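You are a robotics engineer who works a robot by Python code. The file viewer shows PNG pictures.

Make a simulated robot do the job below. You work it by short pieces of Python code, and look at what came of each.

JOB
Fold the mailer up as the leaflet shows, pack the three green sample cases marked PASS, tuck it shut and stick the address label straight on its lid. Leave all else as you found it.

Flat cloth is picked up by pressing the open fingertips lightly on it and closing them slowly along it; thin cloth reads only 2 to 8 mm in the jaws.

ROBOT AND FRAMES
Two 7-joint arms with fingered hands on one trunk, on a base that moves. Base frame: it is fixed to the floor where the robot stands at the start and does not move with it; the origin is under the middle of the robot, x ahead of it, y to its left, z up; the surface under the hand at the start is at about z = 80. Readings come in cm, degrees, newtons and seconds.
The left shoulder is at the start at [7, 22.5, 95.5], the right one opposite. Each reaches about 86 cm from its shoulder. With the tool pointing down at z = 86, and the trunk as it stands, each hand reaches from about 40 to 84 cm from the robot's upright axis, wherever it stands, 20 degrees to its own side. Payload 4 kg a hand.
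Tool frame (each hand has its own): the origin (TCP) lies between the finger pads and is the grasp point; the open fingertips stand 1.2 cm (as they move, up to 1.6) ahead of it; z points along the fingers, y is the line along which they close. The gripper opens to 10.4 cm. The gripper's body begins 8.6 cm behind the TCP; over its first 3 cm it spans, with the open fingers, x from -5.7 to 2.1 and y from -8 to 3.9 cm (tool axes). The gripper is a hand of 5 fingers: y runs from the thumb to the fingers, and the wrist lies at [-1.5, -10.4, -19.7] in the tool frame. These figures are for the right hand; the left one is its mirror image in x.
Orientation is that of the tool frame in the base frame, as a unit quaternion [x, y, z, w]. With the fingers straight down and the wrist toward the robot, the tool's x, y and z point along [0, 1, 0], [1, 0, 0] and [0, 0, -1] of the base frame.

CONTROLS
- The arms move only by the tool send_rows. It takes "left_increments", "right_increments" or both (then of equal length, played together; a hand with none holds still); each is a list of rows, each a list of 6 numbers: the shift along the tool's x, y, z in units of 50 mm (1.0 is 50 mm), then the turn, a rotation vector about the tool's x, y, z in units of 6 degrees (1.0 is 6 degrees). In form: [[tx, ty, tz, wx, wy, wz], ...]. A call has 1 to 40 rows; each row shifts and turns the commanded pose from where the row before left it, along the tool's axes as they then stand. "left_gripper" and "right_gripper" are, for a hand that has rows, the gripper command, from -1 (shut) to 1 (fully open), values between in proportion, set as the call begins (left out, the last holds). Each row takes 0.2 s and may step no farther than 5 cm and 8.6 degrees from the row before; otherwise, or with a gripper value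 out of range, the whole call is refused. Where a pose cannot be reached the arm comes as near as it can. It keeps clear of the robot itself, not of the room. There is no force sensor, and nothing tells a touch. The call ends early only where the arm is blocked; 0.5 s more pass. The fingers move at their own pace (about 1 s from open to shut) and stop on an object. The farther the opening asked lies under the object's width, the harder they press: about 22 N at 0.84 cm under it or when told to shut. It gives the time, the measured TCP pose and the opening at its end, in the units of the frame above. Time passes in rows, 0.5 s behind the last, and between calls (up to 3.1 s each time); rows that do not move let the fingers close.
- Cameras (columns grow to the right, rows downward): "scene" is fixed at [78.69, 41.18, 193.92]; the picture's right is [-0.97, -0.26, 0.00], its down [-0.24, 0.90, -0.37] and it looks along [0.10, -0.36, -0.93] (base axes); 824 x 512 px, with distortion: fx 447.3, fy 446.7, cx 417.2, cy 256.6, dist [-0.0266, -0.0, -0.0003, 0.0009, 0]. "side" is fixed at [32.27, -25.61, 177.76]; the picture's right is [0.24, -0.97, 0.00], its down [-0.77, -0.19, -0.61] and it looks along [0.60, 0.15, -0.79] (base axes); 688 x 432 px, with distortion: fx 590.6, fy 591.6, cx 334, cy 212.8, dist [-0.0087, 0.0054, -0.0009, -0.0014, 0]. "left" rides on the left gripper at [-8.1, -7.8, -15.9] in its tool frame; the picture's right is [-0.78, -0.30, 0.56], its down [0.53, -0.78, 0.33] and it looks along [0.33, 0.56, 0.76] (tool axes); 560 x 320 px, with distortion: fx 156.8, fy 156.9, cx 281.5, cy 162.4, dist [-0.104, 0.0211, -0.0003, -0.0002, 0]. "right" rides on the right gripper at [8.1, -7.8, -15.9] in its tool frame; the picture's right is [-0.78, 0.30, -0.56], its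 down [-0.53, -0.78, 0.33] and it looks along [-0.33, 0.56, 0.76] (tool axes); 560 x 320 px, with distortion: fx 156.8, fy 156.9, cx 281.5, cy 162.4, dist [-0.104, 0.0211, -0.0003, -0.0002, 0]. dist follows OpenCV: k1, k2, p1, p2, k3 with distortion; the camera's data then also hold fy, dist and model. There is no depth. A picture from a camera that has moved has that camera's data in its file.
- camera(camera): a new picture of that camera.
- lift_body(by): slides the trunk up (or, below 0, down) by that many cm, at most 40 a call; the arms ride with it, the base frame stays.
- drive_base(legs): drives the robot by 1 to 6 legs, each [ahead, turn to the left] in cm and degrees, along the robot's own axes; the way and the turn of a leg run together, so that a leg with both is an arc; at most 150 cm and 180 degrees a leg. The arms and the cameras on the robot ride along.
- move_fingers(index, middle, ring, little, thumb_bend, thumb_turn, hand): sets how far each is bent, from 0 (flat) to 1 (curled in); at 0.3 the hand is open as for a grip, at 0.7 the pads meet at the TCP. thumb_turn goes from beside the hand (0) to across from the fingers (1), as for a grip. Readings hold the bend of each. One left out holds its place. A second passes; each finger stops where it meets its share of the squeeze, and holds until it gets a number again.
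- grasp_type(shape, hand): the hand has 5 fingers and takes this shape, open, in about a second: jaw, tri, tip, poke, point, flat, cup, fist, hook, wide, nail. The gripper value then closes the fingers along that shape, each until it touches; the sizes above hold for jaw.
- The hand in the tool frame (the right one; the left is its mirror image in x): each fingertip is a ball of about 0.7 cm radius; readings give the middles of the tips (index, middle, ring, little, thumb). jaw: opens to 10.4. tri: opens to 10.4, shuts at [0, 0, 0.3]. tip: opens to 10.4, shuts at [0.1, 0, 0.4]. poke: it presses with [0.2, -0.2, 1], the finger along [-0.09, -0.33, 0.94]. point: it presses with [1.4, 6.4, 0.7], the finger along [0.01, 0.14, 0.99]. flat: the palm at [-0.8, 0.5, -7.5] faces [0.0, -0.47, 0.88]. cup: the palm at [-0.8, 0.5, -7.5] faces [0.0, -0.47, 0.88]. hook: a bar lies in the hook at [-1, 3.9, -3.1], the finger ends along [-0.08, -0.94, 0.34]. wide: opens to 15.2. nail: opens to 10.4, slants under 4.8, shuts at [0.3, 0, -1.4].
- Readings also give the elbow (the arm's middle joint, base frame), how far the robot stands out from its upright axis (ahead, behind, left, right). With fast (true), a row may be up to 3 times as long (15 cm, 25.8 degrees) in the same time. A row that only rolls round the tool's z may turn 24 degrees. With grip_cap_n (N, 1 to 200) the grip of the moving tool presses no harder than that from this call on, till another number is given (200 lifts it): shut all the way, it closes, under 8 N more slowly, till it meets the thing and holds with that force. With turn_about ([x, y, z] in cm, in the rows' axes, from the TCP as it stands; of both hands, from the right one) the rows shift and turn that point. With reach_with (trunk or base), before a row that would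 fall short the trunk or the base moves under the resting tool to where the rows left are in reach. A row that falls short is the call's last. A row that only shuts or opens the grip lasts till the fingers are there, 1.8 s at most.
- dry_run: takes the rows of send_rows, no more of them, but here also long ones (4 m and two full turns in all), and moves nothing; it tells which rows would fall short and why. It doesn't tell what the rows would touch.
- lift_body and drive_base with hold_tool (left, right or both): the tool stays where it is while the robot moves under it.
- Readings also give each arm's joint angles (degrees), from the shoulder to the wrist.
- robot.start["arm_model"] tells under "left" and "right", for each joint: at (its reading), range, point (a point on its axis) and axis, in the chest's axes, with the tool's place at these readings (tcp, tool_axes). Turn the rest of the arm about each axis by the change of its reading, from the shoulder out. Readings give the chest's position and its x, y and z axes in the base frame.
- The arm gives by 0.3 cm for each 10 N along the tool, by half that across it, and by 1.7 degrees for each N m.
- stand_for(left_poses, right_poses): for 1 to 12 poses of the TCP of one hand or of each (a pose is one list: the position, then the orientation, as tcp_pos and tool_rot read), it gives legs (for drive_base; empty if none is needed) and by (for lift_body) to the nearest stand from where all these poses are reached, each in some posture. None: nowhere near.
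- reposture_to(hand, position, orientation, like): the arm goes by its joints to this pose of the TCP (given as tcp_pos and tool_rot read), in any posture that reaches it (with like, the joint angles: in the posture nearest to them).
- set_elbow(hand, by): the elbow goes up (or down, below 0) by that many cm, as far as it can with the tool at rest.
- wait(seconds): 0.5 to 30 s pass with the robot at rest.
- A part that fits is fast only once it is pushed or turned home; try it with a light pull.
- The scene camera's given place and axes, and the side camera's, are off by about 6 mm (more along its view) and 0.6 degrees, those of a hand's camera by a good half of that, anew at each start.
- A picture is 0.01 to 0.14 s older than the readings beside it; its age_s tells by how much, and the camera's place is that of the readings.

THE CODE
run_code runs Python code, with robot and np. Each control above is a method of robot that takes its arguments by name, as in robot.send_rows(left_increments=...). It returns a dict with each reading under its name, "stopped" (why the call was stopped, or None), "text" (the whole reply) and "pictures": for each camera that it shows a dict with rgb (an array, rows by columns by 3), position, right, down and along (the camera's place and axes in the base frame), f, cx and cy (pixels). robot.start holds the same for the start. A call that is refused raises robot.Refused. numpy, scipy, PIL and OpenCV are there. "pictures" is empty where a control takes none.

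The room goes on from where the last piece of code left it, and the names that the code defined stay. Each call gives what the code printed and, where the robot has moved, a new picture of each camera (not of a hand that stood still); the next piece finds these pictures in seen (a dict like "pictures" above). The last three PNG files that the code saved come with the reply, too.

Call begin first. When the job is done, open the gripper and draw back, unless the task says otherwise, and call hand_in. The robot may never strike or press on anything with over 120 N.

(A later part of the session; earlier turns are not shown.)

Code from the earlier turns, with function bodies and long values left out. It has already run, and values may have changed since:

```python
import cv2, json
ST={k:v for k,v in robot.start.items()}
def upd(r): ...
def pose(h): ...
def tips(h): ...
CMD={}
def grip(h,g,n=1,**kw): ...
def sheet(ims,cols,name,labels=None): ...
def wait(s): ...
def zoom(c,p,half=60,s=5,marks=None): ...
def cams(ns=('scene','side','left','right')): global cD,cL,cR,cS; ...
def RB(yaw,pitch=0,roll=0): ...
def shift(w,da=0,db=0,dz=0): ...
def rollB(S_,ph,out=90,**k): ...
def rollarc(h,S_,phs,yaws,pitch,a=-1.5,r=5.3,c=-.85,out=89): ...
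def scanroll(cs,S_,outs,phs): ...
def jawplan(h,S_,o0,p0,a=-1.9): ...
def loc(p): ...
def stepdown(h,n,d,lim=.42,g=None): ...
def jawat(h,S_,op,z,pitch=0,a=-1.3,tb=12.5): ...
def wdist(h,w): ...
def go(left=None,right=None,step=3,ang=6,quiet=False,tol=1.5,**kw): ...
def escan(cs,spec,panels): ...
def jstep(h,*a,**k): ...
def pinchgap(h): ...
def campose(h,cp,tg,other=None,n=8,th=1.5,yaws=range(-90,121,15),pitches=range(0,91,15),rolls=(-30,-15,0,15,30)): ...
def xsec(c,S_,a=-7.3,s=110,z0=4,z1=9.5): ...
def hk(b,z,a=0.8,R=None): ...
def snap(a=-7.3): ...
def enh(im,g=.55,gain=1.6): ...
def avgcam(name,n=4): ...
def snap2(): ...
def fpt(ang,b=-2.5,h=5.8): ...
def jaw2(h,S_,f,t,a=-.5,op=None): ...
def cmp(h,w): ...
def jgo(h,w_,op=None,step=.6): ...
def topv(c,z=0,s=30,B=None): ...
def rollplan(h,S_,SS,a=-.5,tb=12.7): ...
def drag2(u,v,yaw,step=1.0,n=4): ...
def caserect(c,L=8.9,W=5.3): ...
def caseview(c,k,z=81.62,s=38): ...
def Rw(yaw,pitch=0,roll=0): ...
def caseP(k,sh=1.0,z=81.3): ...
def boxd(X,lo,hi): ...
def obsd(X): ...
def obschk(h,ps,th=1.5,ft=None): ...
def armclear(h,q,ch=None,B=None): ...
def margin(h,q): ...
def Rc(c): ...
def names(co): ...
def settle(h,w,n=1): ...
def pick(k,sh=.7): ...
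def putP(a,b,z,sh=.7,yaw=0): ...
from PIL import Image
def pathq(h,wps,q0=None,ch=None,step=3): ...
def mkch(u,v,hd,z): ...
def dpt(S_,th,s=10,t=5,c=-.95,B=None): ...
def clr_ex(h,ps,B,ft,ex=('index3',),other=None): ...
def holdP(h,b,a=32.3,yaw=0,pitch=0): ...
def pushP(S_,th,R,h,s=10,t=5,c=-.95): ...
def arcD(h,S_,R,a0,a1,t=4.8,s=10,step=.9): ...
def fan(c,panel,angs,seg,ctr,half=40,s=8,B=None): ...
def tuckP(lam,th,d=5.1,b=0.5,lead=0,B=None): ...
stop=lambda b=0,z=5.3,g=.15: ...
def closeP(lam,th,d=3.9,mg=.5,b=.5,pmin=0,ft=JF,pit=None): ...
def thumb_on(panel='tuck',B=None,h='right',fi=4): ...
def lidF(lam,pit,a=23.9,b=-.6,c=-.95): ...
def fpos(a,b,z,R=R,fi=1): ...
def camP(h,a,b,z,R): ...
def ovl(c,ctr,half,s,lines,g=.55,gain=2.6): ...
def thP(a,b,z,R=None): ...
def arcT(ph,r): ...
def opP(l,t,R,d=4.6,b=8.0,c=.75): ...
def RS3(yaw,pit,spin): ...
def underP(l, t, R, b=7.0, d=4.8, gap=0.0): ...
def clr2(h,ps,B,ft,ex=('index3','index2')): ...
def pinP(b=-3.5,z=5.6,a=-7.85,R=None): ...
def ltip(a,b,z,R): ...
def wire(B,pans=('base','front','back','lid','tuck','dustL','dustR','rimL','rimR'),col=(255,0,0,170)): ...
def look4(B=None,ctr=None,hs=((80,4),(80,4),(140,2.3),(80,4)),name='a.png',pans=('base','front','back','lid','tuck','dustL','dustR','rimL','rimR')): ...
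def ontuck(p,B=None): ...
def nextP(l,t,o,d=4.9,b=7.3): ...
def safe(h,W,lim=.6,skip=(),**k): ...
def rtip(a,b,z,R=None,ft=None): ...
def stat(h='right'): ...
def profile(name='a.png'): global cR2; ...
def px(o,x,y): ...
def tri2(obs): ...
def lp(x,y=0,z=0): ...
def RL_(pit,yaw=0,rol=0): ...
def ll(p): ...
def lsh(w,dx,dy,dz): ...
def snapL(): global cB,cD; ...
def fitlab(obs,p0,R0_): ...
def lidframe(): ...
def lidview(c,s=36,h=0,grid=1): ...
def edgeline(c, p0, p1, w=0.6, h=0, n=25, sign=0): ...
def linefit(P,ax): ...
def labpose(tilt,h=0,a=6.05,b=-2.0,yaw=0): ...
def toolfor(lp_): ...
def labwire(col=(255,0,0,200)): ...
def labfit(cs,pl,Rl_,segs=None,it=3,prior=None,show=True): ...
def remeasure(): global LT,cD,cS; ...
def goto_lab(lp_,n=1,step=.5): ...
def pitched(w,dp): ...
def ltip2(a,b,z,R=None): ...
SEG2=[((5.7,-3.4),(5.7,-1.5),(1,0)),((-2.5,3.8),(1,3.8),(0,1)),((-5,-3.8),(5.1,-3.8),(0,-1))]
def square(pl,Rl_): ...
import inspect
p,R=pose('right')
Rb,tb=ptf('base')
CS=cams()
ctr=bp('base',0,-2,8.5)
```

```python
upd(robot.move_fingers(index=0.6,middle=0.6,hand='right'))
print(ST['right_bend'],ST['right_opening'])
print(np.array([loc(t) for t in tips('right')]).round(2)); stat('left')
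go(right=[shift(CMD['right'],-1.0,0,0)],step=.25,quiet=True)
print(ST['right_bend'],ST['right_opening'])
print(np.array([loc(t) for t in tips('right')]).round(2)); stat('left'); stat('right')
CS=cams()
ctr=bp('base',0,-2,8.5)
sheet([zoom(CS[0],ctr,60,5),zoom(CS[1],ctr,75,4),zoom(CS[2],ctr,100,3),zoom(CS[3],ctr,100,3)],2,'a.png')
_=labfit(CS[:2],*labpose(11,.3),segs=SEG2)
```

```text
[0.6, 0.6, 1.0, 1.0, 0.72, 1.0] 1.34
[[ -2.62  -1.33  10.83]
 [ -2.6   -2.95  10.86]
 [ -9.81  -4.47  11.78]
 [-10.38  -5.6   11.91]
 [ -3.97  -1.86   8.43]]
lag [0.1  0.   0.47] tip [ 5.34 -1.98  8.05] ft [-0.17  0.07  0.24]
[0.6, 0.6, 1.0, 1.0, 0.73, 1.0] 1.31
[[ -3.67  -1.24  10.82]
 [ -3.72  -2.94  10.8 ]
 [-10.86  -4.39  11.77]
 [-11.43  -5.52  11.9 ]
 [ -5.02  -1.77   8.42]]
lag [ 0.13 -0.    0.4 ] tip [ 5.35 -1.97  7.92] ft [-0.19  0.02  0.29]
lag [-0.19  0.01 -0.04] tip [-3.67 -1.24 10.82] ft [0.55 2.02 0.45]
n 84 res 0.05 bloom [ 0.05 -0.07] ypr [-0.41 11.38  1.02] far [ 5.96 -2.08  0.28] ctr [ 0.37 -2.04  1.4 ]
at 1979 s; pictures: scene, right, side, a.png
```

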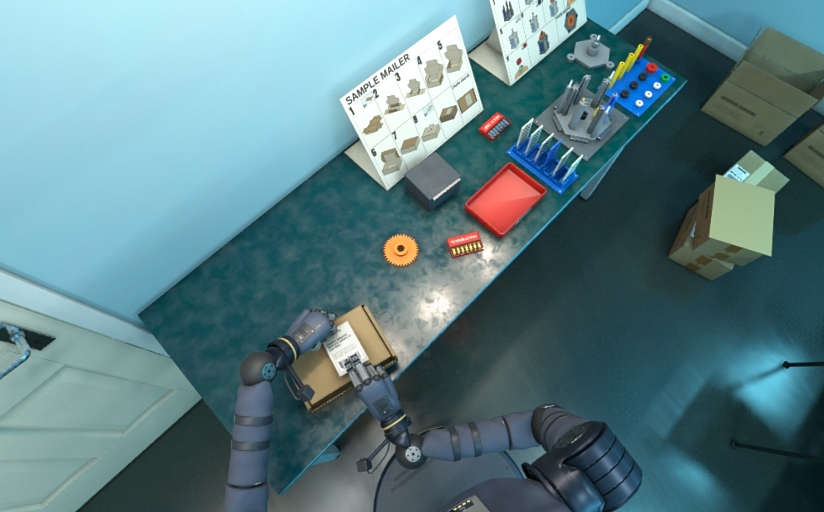

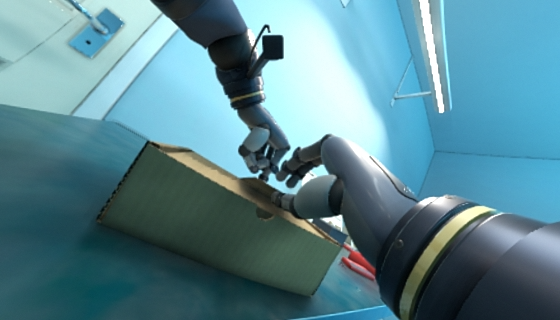

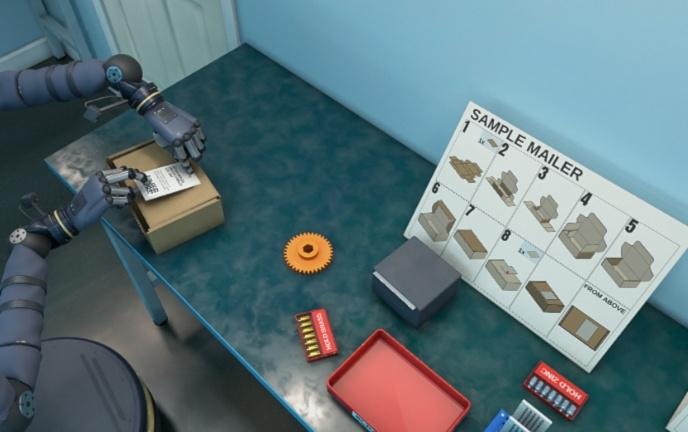

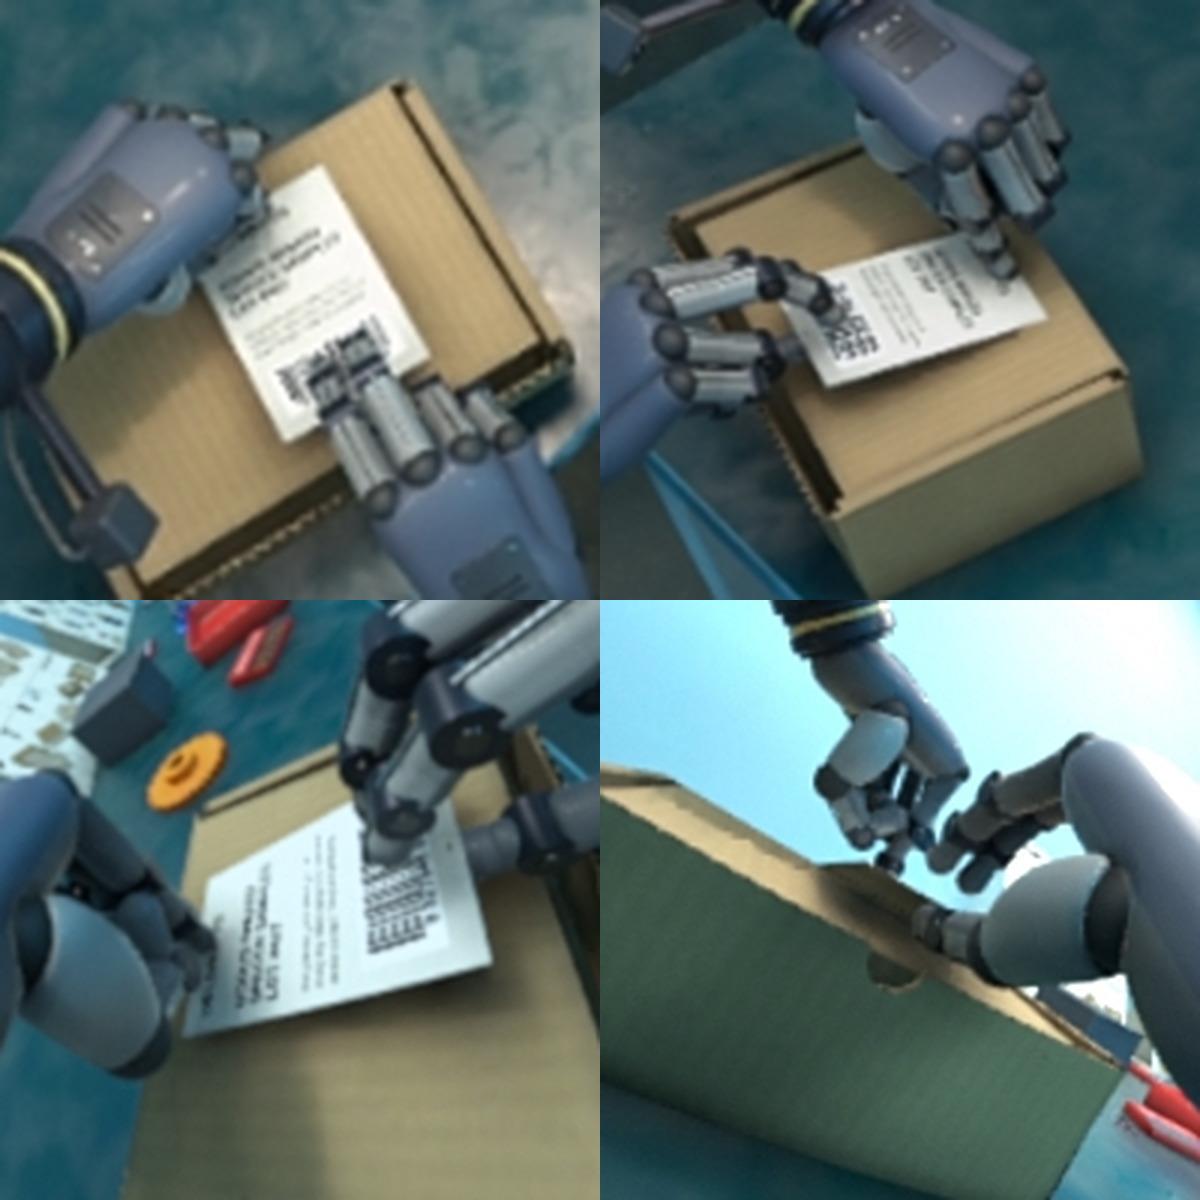

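```python
go(right=[shift(CMD['right'],-0.6,0,-0.15)],step=.12,quiet=True)
print(np.array([loc(t) for t in tips('right')]).round(2)); stat('left'); stat('right')
CS=cams()
_=labfit(CS[:2],*labpose(9,.3),segs=SEG2)
go(right=[shift(CMD['right'],-1.0,0,0)],step=.12,quiet=True)
print(np.array([loc(t) for t in tips('right')]).round(2)); stat('left'); stat('right')
CS=cams()
ctr=bp('base',0,-2,8.5)
sheet([zoom(CS[0],ctr,60,5),zoom(CS[1],ctr,75,4),zoom(CS[2],ctr,100,3),zoom(CS[3],ctr,100,3)],2,'a.png')
_=labfit(CS[:2],*labpose(1,.3),segs=SEG2)
```

```text
[[ -4.31  -1.34  10.74]
 [ -4.36  -3.04  10.74]
 [-11.5   -4.5   11.71]
 [-12.06  -5.63  11.84]
 [ -5.66  -1.88   8.35]]
lag [0.04 0.09 0.35] tip [ 5.25 -2.06  7.93] ft [-0.26  0.2   0.29]
lag [-0.23 -0.09  0.04] tip [-4.31 -1.34 10.74] ft [0.55 2.02 0.45]
n 84 res 0.05 bloom [ 0.07 -0.05] ypr [-0.24 10.36  0.94] far [ 5.97 -2.09  0.28] ctr [ 0.36 -2.07  1.3 ]
[[ -5.26  -1.32  10.7 ]
 [ -5.31  -3.02  10.68]
 [-12.46  -4.46  11.65]
 [-13.02  -5.59  11.78]
 [ -6.58  -1.85   8.41]]
lag [-0.01  0.09  0.23] tip [ 5.24 -2.3   7.78] ft [-0.29  0.43  0.39]
lag [-0.19 -0.06 -0.01] tip [-5.26 -1.32 10.7 ] ft [0.55 2.02 0.45]
n 84 res 0.04 bloom [ 0.05 -0.04] ypr [-0.43 -0.63  0.55] far [ 5.98 -2.16  0.33] ctr [ 0.28 -2.12  0.27]
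at 1983 s; pictures: scene, right, side, a.png
```

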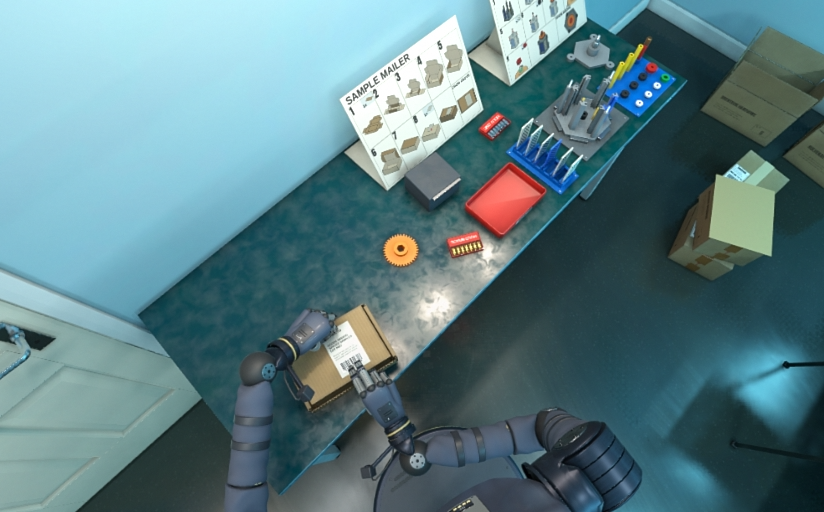

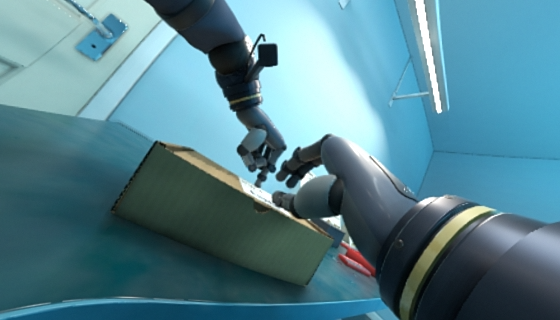

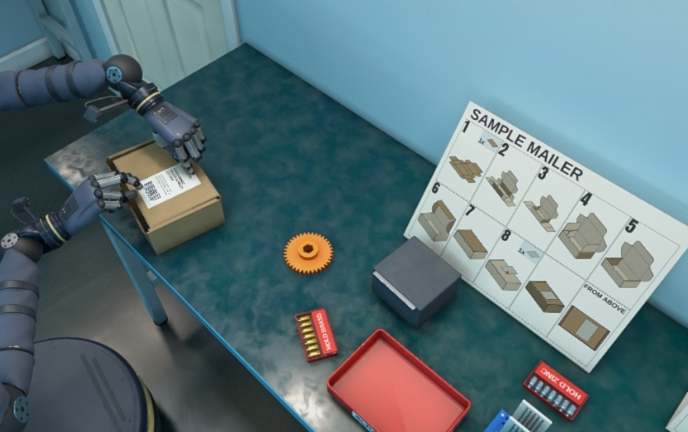

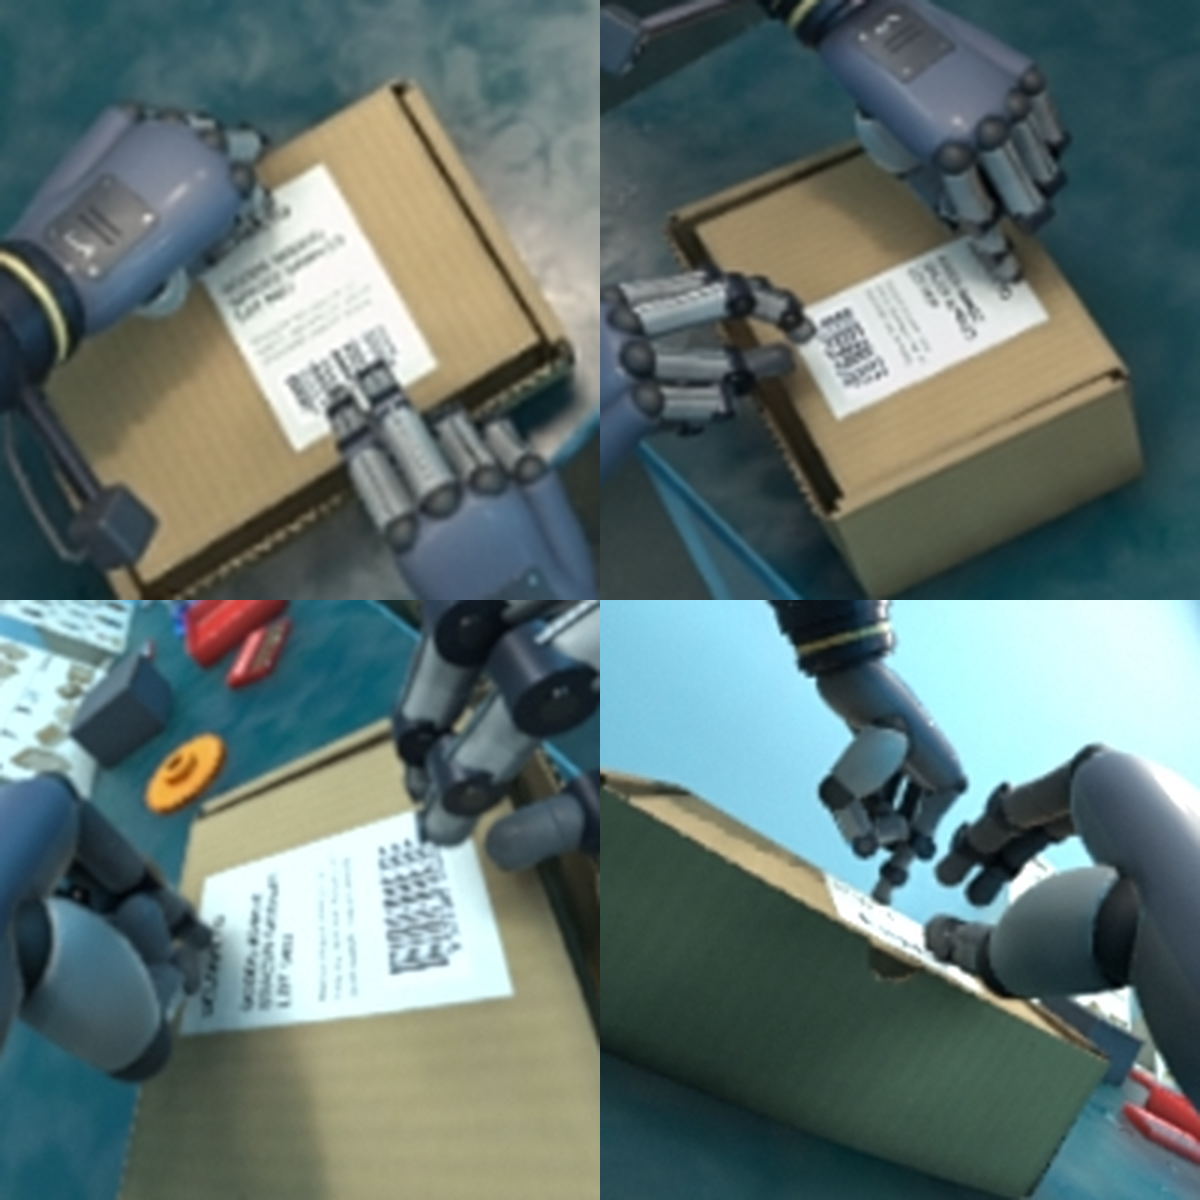

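```python
w=CMD['right']
go(right=[shift(w,-1,0,2.5),shift(w,-9,-4,6)],step=1.5,quiet=True)
stat('left'); stat('right')
go(left=[shift(CMD['left'],0,0,.8),shift(CMD['left'],0,0,2.5)],step=.5,quiet=True)
stat('left')
CS=cams()
ctr=bp('base',0,-2,8.5)
sheet([zoom(CS[0],ctr,60,5),zoom(CS[1],ctr,75,4),zoom(CS[2],ctr,100,3),zoom(CS[3],ctr,100,3)],2,'a.png')
_=labfit(CS[:2],*labpose(0,.3),segs=SEG2)
```

```text
lag [-0.    0.05  0.23] tip [ 5.32 -2.11  7.7 ] ft [-0.15  0.21  0.41]
lag [-0.1  -0.16 -0.05] tip [-14.17  -5.41  16.65] ft [0.55 2.02 0.45]
lag [ 0.02 -0.05  0.08] tip [ 5.23 -2.01 10.08] ft [-0.2   0.01  0.31]
n 84 res 0.04 bloom [ 0.06 -0.04] ypr [-0.36 -0.76  0.56] far [ 5.98 -2.15  0.35] ctr [ 0.28 -2.12  0.27]
at 1987 s; pictures: scene, right, left, side, a.png
```

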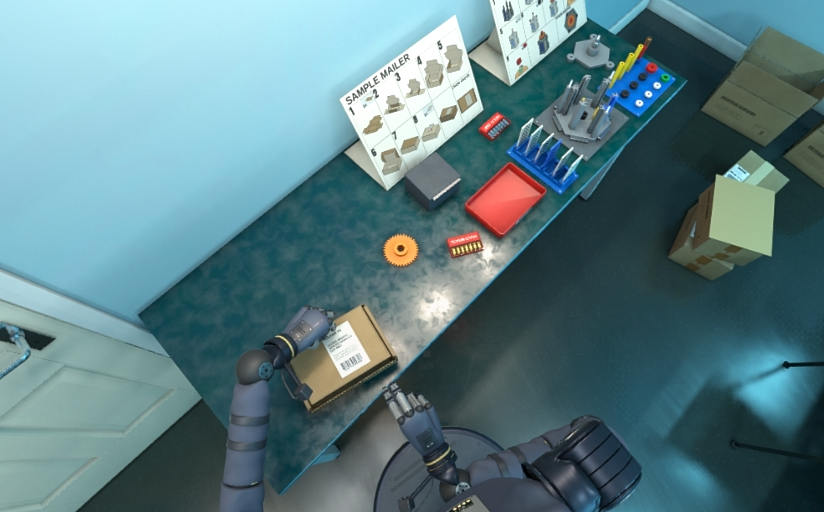

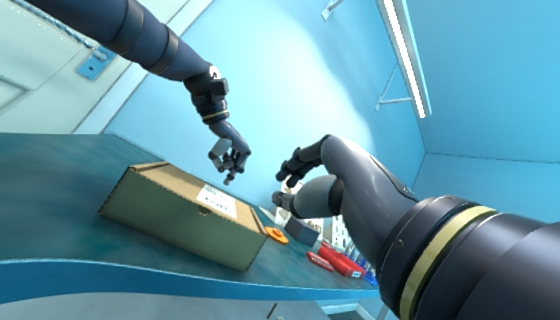

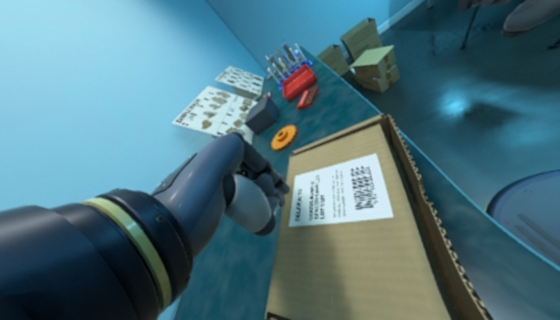

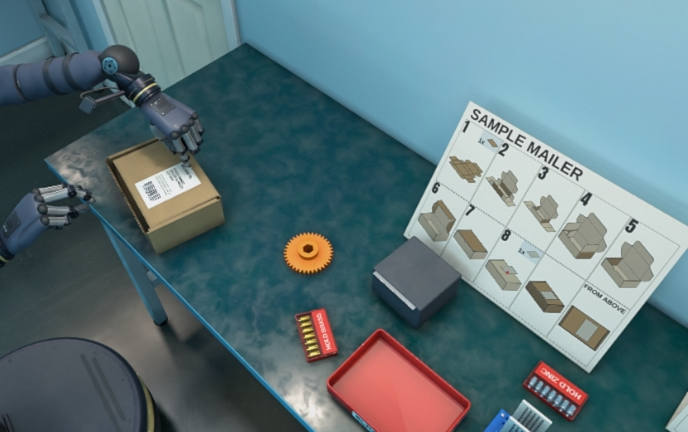

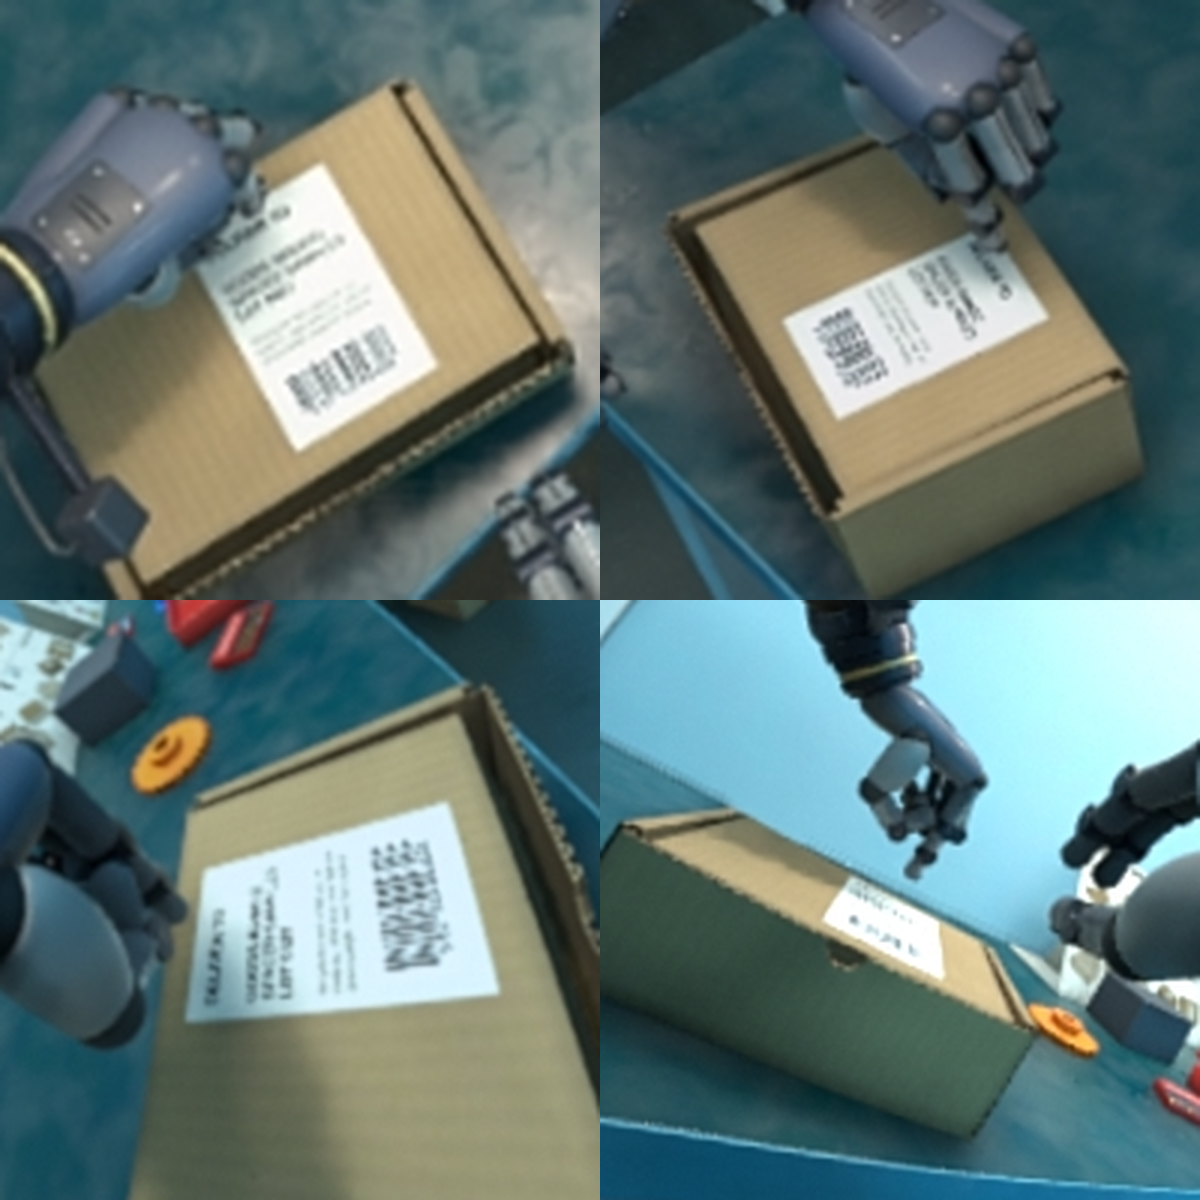

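```python
def press(a,b,lag=.5,zmin=6.5,hold=1.0):
    zc=7.65+.028*(a-.3)
    W=[ltip2(a,b,zc+2.2),ltip2(a,b,zc+.3)]
    go(left=W[:1],step=2,quiet=True); go(left=W[1:],step=.6,quiet=True)
    Rb,tb=ptf('base'); e0=((pose('left')[0]-CMD['left'][0])@Rb)[2]
    z=zc-.3
    while True:
        go(left=[ltip2(a,b,z)],step=.2,quiet=True)
        e=((pose('left')[0]-CMD['left'][0])@Rb); t=loc(tips('left')[0])
        print(' z',round(z,2),'lag',e.round(2),'e0',round(e0,2),'tip',t.round(2))
        if e[2]-e0>=lag-.03 or z<=zmin: break
        z=max(zmin,z-max(.12,min(.3,lag-(e[2]-e0))))
    wait(hold)
    c=cams()
    go(left=[ltip2(a,b,zc+.3),ltip2(a,b,zc+2.2)],step=.5,quiet=True)
    return c
c1=press(.3,-2.1)
CS=cams()
ctr=bp('base',0,-2,8.5)
sheet([zoom(c1[2],ctr,100,3),zoom(c1[3],ctr,100,3),zoom(CS[0],ctr,60,5),zoom(CS[1],ctr,75,4)],2,'a.png')
_=labfit(CS[:2],*labpose(0,.3),segs=SEG2)
```

```text
z 7.35 lag [-0.02 -0.01  0.49] e0 0.05 tip [ 0.24 -1.98  7.84]
 z 7.23 lag [-0.01 -0.02  0.6 ] e0 0.05 tip [ 0.24 -1.99  7.83]
n 75 res 0.05 bloom [ 0.06 -0.06] ypr [-0.21 -0.36  0.14] far [ 5.99 -2.13  0.27] ctr [ 0.29 -2.11  0.24]
at 1993 s; pictures: scene, left, side, a.png
```

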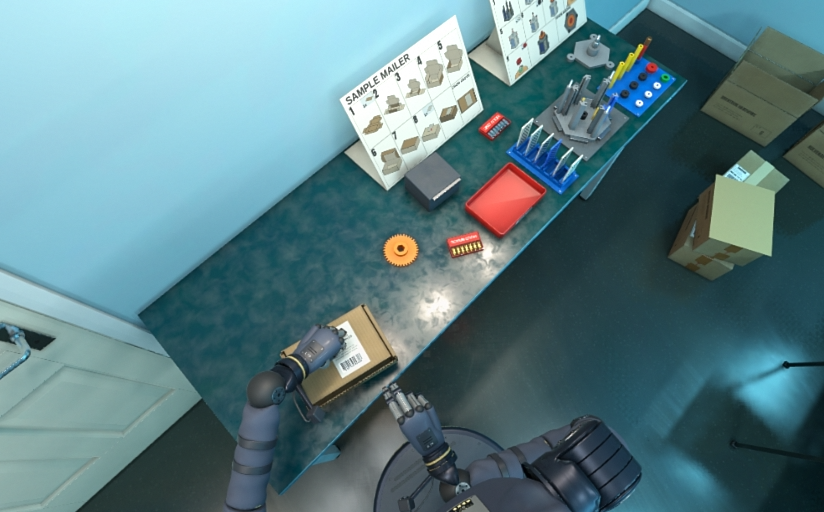

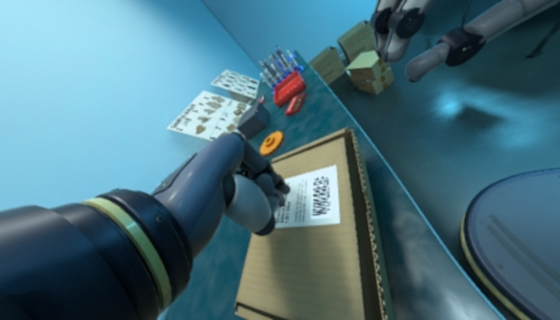

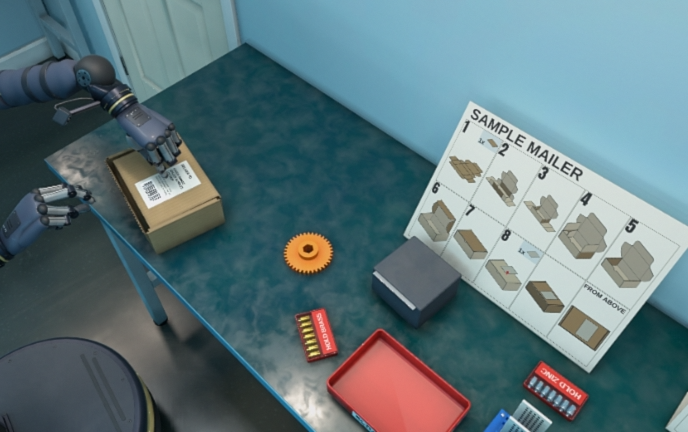

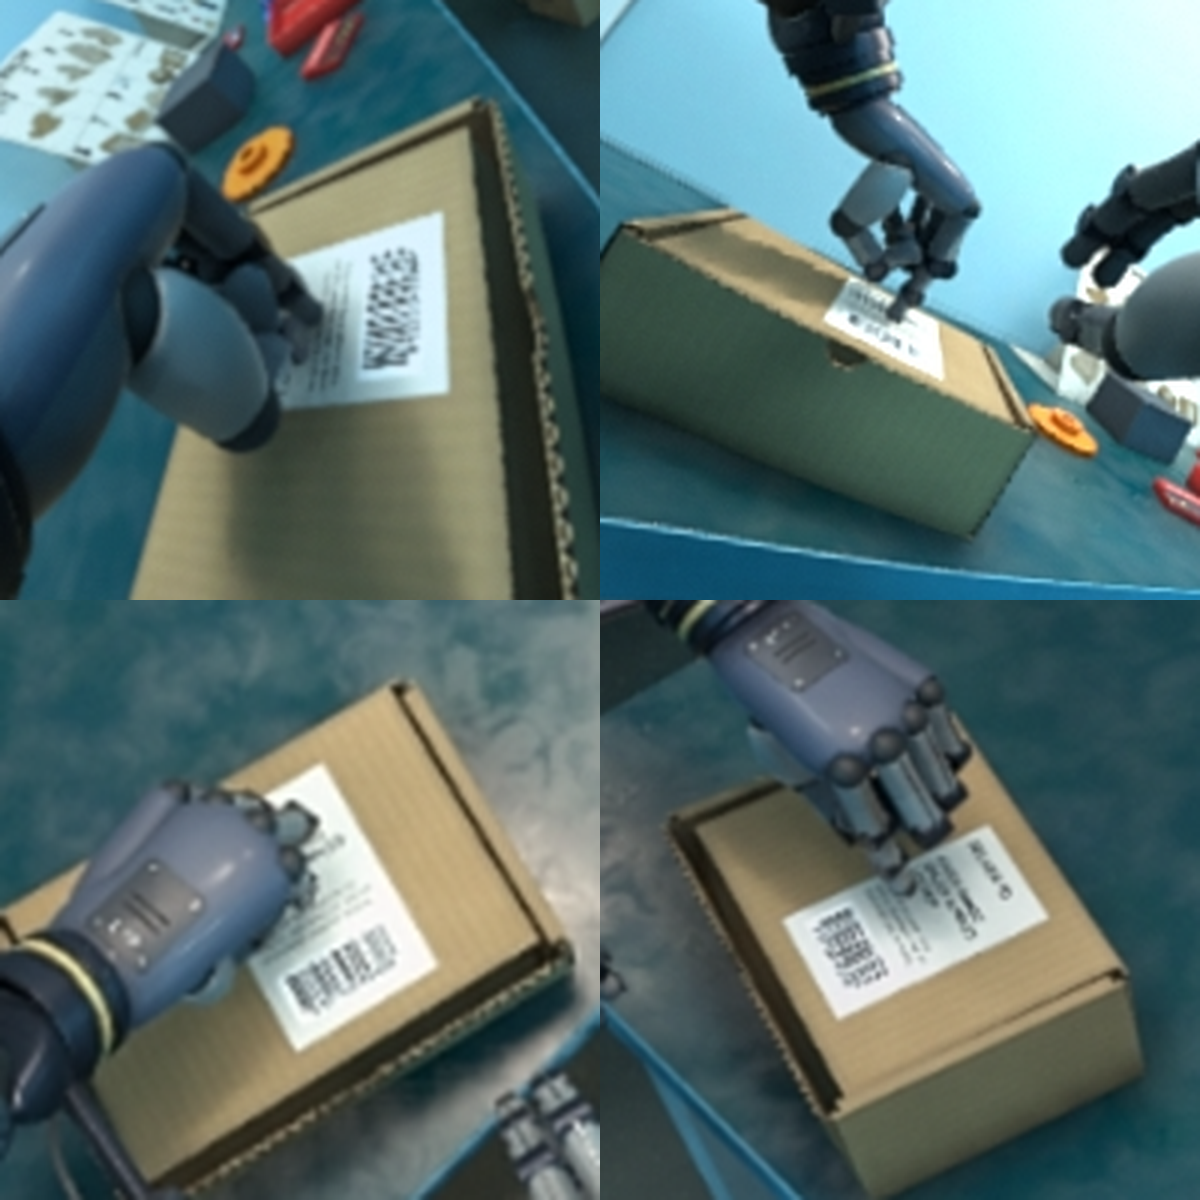

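```python
def press(a,b,lag=.45,zmin=6.6,hold=.8):
    zc=7.82+.028*(a-.3)
    go(left=[ltip2(a,b,zc+1.6)],step=2,quiet=True); go(left=[ltip2(a,b,zc+.3)],step=.6,quiet=True)
    Rb,tb=ptf('base'); e0=((pose('left')[0]-CMD['left'][0])@Rb)[2]
    z=zc-.3
    while True:
        go(left=[ltip2(a,b,z)],step=.2,quiet=True)
        e=((pose('left')[0]-CMD['left'][0])@Rb); t=loc(tips('left')[0])
        if e[2]-e0>=lag-.05 or z<=zmin: break
        z=max(zmin,z-max(.1,min(.3,lag-(e[2]-e0))))
    print((a,b),'z',round(z,2),'lag',e.round(2),'e0',round(e0,2),'tip',t.round(2))
    wait(hold)
    go(left=[ltip2(a,b,zc+.3),ltip2(a,b,zc+1.6)],step=.5,quiet=True)
for a,b in [(4.9,-4.9),(4.9,-2.1),(4.9,.7),(.3,.7),(-4.3,.7),(-4.3,-2.1),(-4.3,-4.9),(.3,-4.9)]:
    print(ST['left_joint angles'][5],end=' ')
    press(a,b)
CS=cams()
ctr=bp('base',0,-2,8.5)
sheet([zoom(CS[0],ctr,60,5),zoom(CS[1],ctr,75,4),zoom(CS[2],ctr,100,3),zoom(CS[3],ctr,100,3)],2,'a.png')
_=labfit(CS[:2],*labpose(0,.3),segs=SEG2)
```

```text
-58.7 (4.9, -4.9) z 7.37 lag [ 0.06 -0.01  0.57] e0 0.09 tip [ 4.96 -4.87  7.98]
-58.5 (4.9, -2.1) z 7.4 lag [-0.04  0.07  0.46] e0 0.03 tip [ 4.8  -1.88  7.88]
-59.6 (4.9, 0.7) z 7.49 lag [-0.02  0.04  0.48] e0 0.04 tip [4.84 0.89 7.98]
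-60.9 (0.3, 0.7) z 7.26 lag [-0.04 -0.05  0.57] e0 0.1 tip [0.25 0.83 7.78]
-58.5 (-4.3, 0.7) z 6.99 lag [ 0.03 -0.11  0.47] e0 0.06 tip [-4.31  0.94  7.47]
-56.9 (-4.3, -2.1) z 7.09 lag [-0.05  0.01  0.46] e0 0.05 tip [-4.46 -1.95  7.51]
-57.0 (-4.3, -4.9) z 6.99 lag [-0.01 -0.02  0.55] e0 0.07 tip [-4.34 -4.87  7.55]
-57.1 (0.3, -4.9) z 7.25 lag [0.02 0.1  0.53] e0 0.09 tip [ 0.26 -4.55  7.79]
n 59 res 0.09 bloom [ 0.42 -2.19] ypr [-0.86 -1.3  12.07] far [ 6.49 -2.21  0.43] ctr [ 0.79 -2.12  0.3 ]
at 2039 s; pictures: scene, left, side, a.png
```

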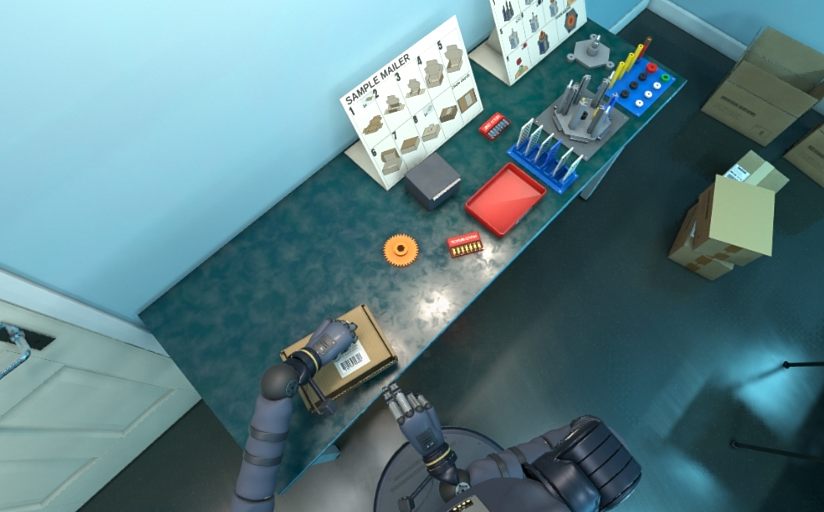

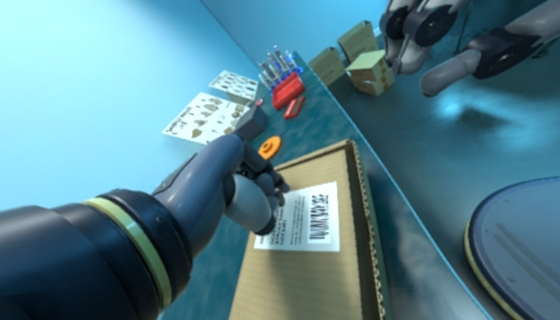

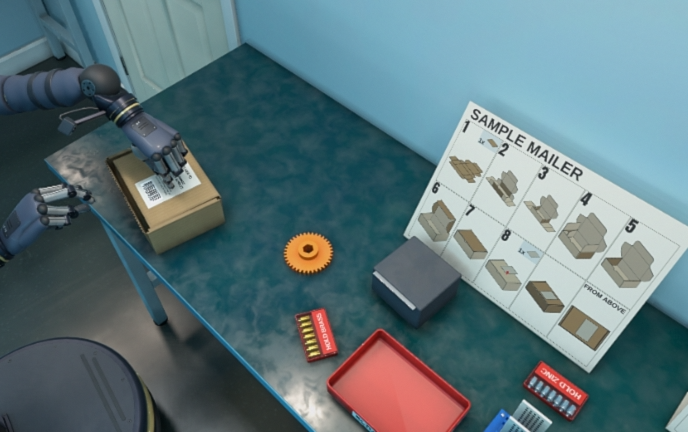

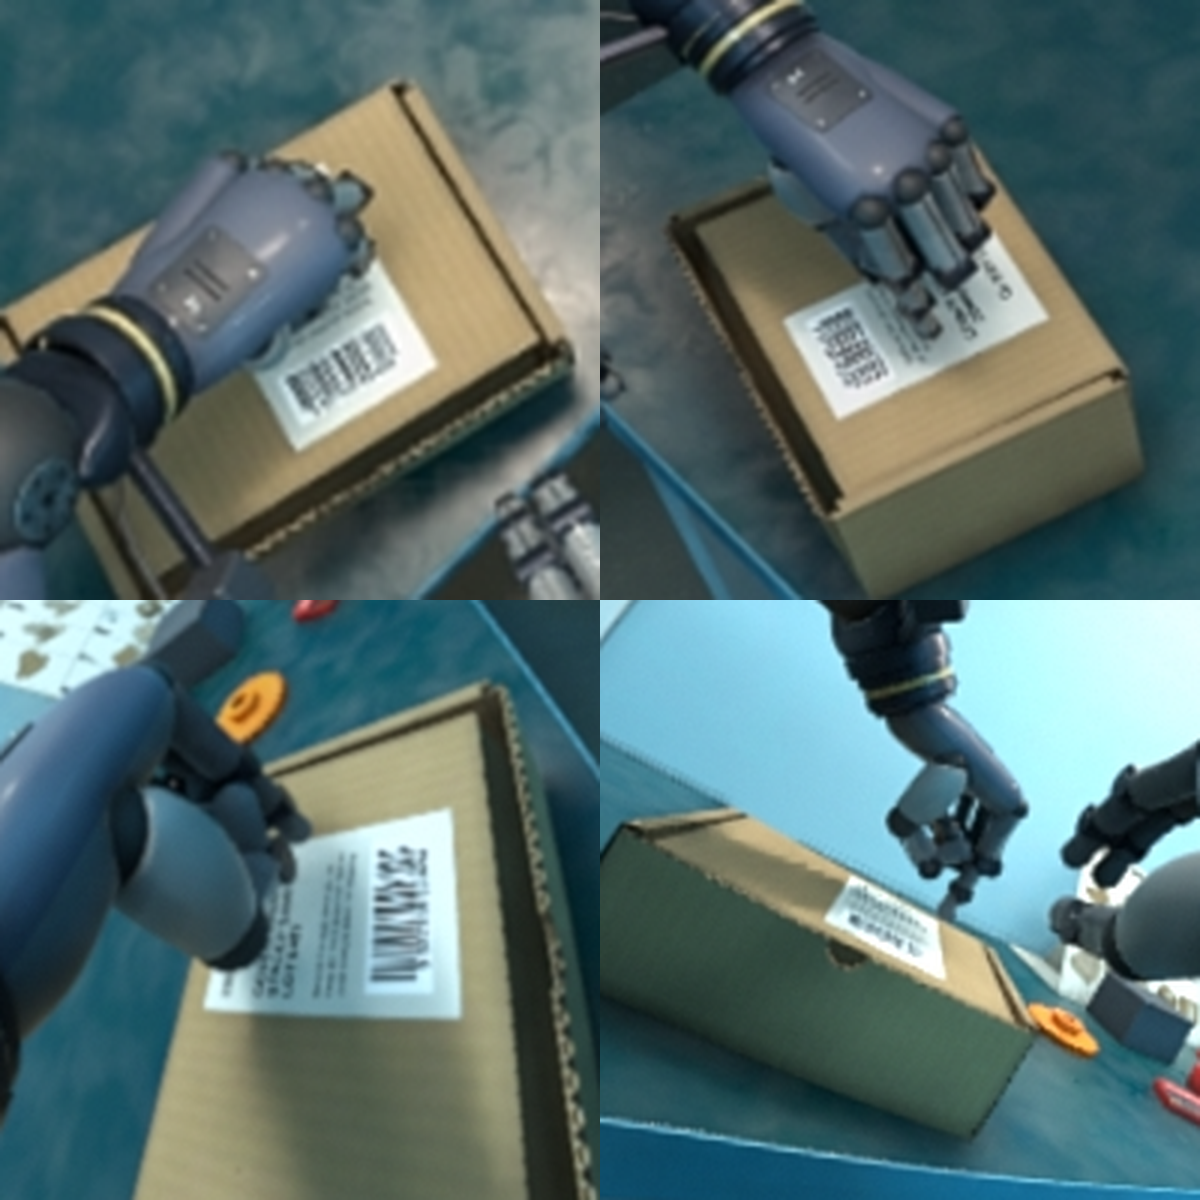

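```python
AW=ltip2(6,9,16)
go(left=[ltip2(.3,-4.9,12),AW],step=2.5,quiet=True)
A0=[avgcam('scene'),avgcam('side')]
_=labfit(A0,*labpose(0,.3),segs=SEG2)
go(left=[ltip2(.3,-2.4,12),ltip2(.3,-2.4,8.3)],step=2,quiet=True)
go(left=[ltip2(.3,-2.4,7.62)],step=.2,quiet=True); stat('left')
for b in (-2.0,-1.6,-1.2):
    go(left=[ltip2(.3,b,7.62)],step=.1,quiet=True); stat('left')
go(left=[ltip2(.3,-1.3,8.3),ltip2(.3,-1.3,12)],step=.8,quiet=True)
go(left=[AW],step=2.5,quiet=True)
A1=[avgcam('scene'),avgcam('side')]
_=labfit(A1,*labpose(0,.3),segs=SEG2)
sheet([lidview(A0[0],24),lidview(A1[0],24),lidview(A0[1],24),lidview(A1[1],24)],2,'a.png')
```

```text
n 84 res 0.05 bloom [ 0.09 -0.06] ypr [-0.3  -0.72  0.72] far [ 5.99 -2.15  0.35] ctr [ 0.29 -2.12  0.28]
lag [-0.01  0.07  0.18] tip [ 0.09 -2.32  7.8 ] ft [-0.39  0.07  0.33]
lag [-0.09  0.02  0.18] tip [ 0.16 -1.91  7.85] ft [-0.22  0.09  0.28]
lag [-0.04  0.22  0.27] tip [ 0.17 -1.24  7.96] ft [-0.24  0.01  0.24]
lag [0.   0.09 0.14] tip [ 0.21 -0.96  7.83] ft [-0.24  0.01  0.24]
n 84 res 0.04 bloom [ 0.09 -0.04] ypr [-0.3  -0.75  0.66] far [ 5.98 -2.15  0.35] ctr [ 0.29 -2.12  0.28]
at 2051 s; pictures: scene, left, side, a.png
```

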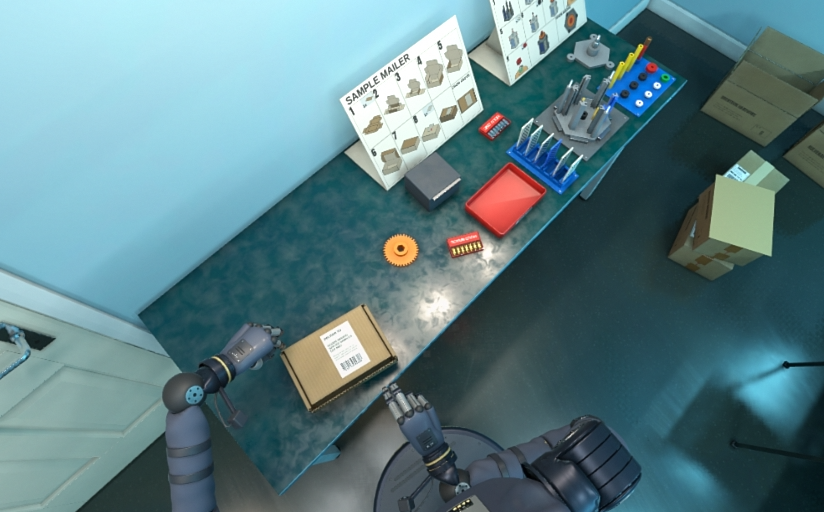

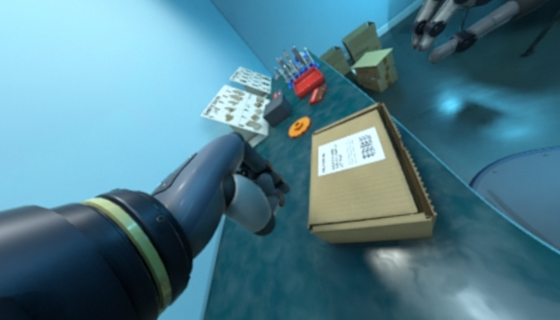

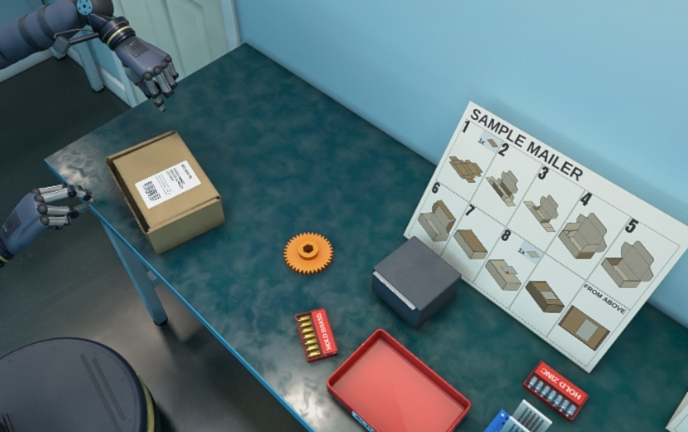

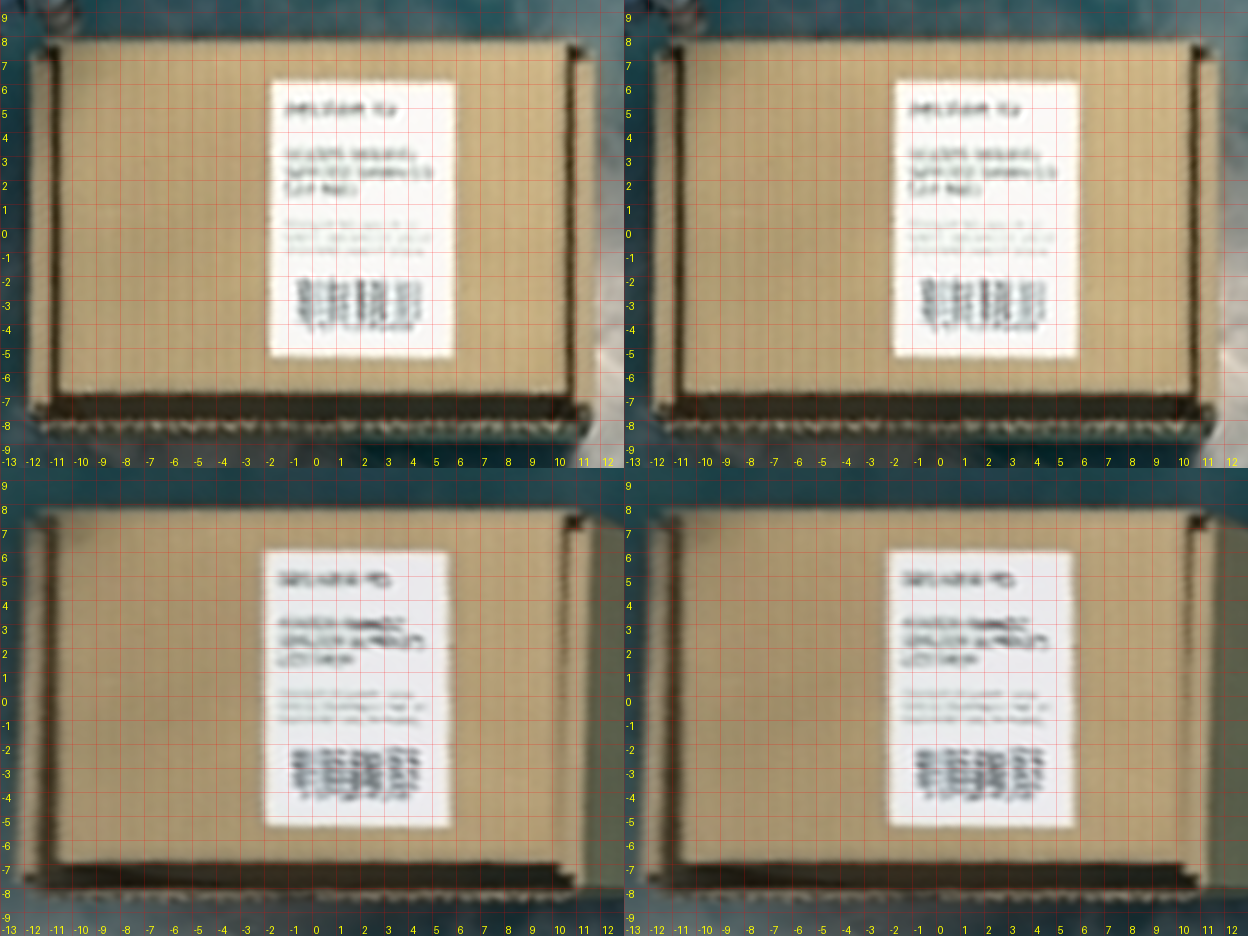

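```python
s0=robot.start['pictures']
im=Image.fromarray(A1[1]['rgb'].astype(np.uint8)).crop((400,95,688,380)).resize((1296,1282),Image.LANCZOS); im.save('a.png')
d=[]
for k,c in (('scene',A1[0]),('side',A1[1])):
    a=s0[k]['rgb'].astype(np.float32); b=c['rgb'].astype(np.float32)
    df=np.clip(np.abs(cv2.GaussianBlur(a,(0,0),1)-cv2.GaussianBlur(b,(0,0),1))*4,0,255).astype(np.uint8)
    d+=[Image.fromarray(a.astype(np.uint8)),Image.fromarray(df)]
sheet(d,2,'b.png')
```

```text
at 2051 s; pictures: a.png, b.png
```

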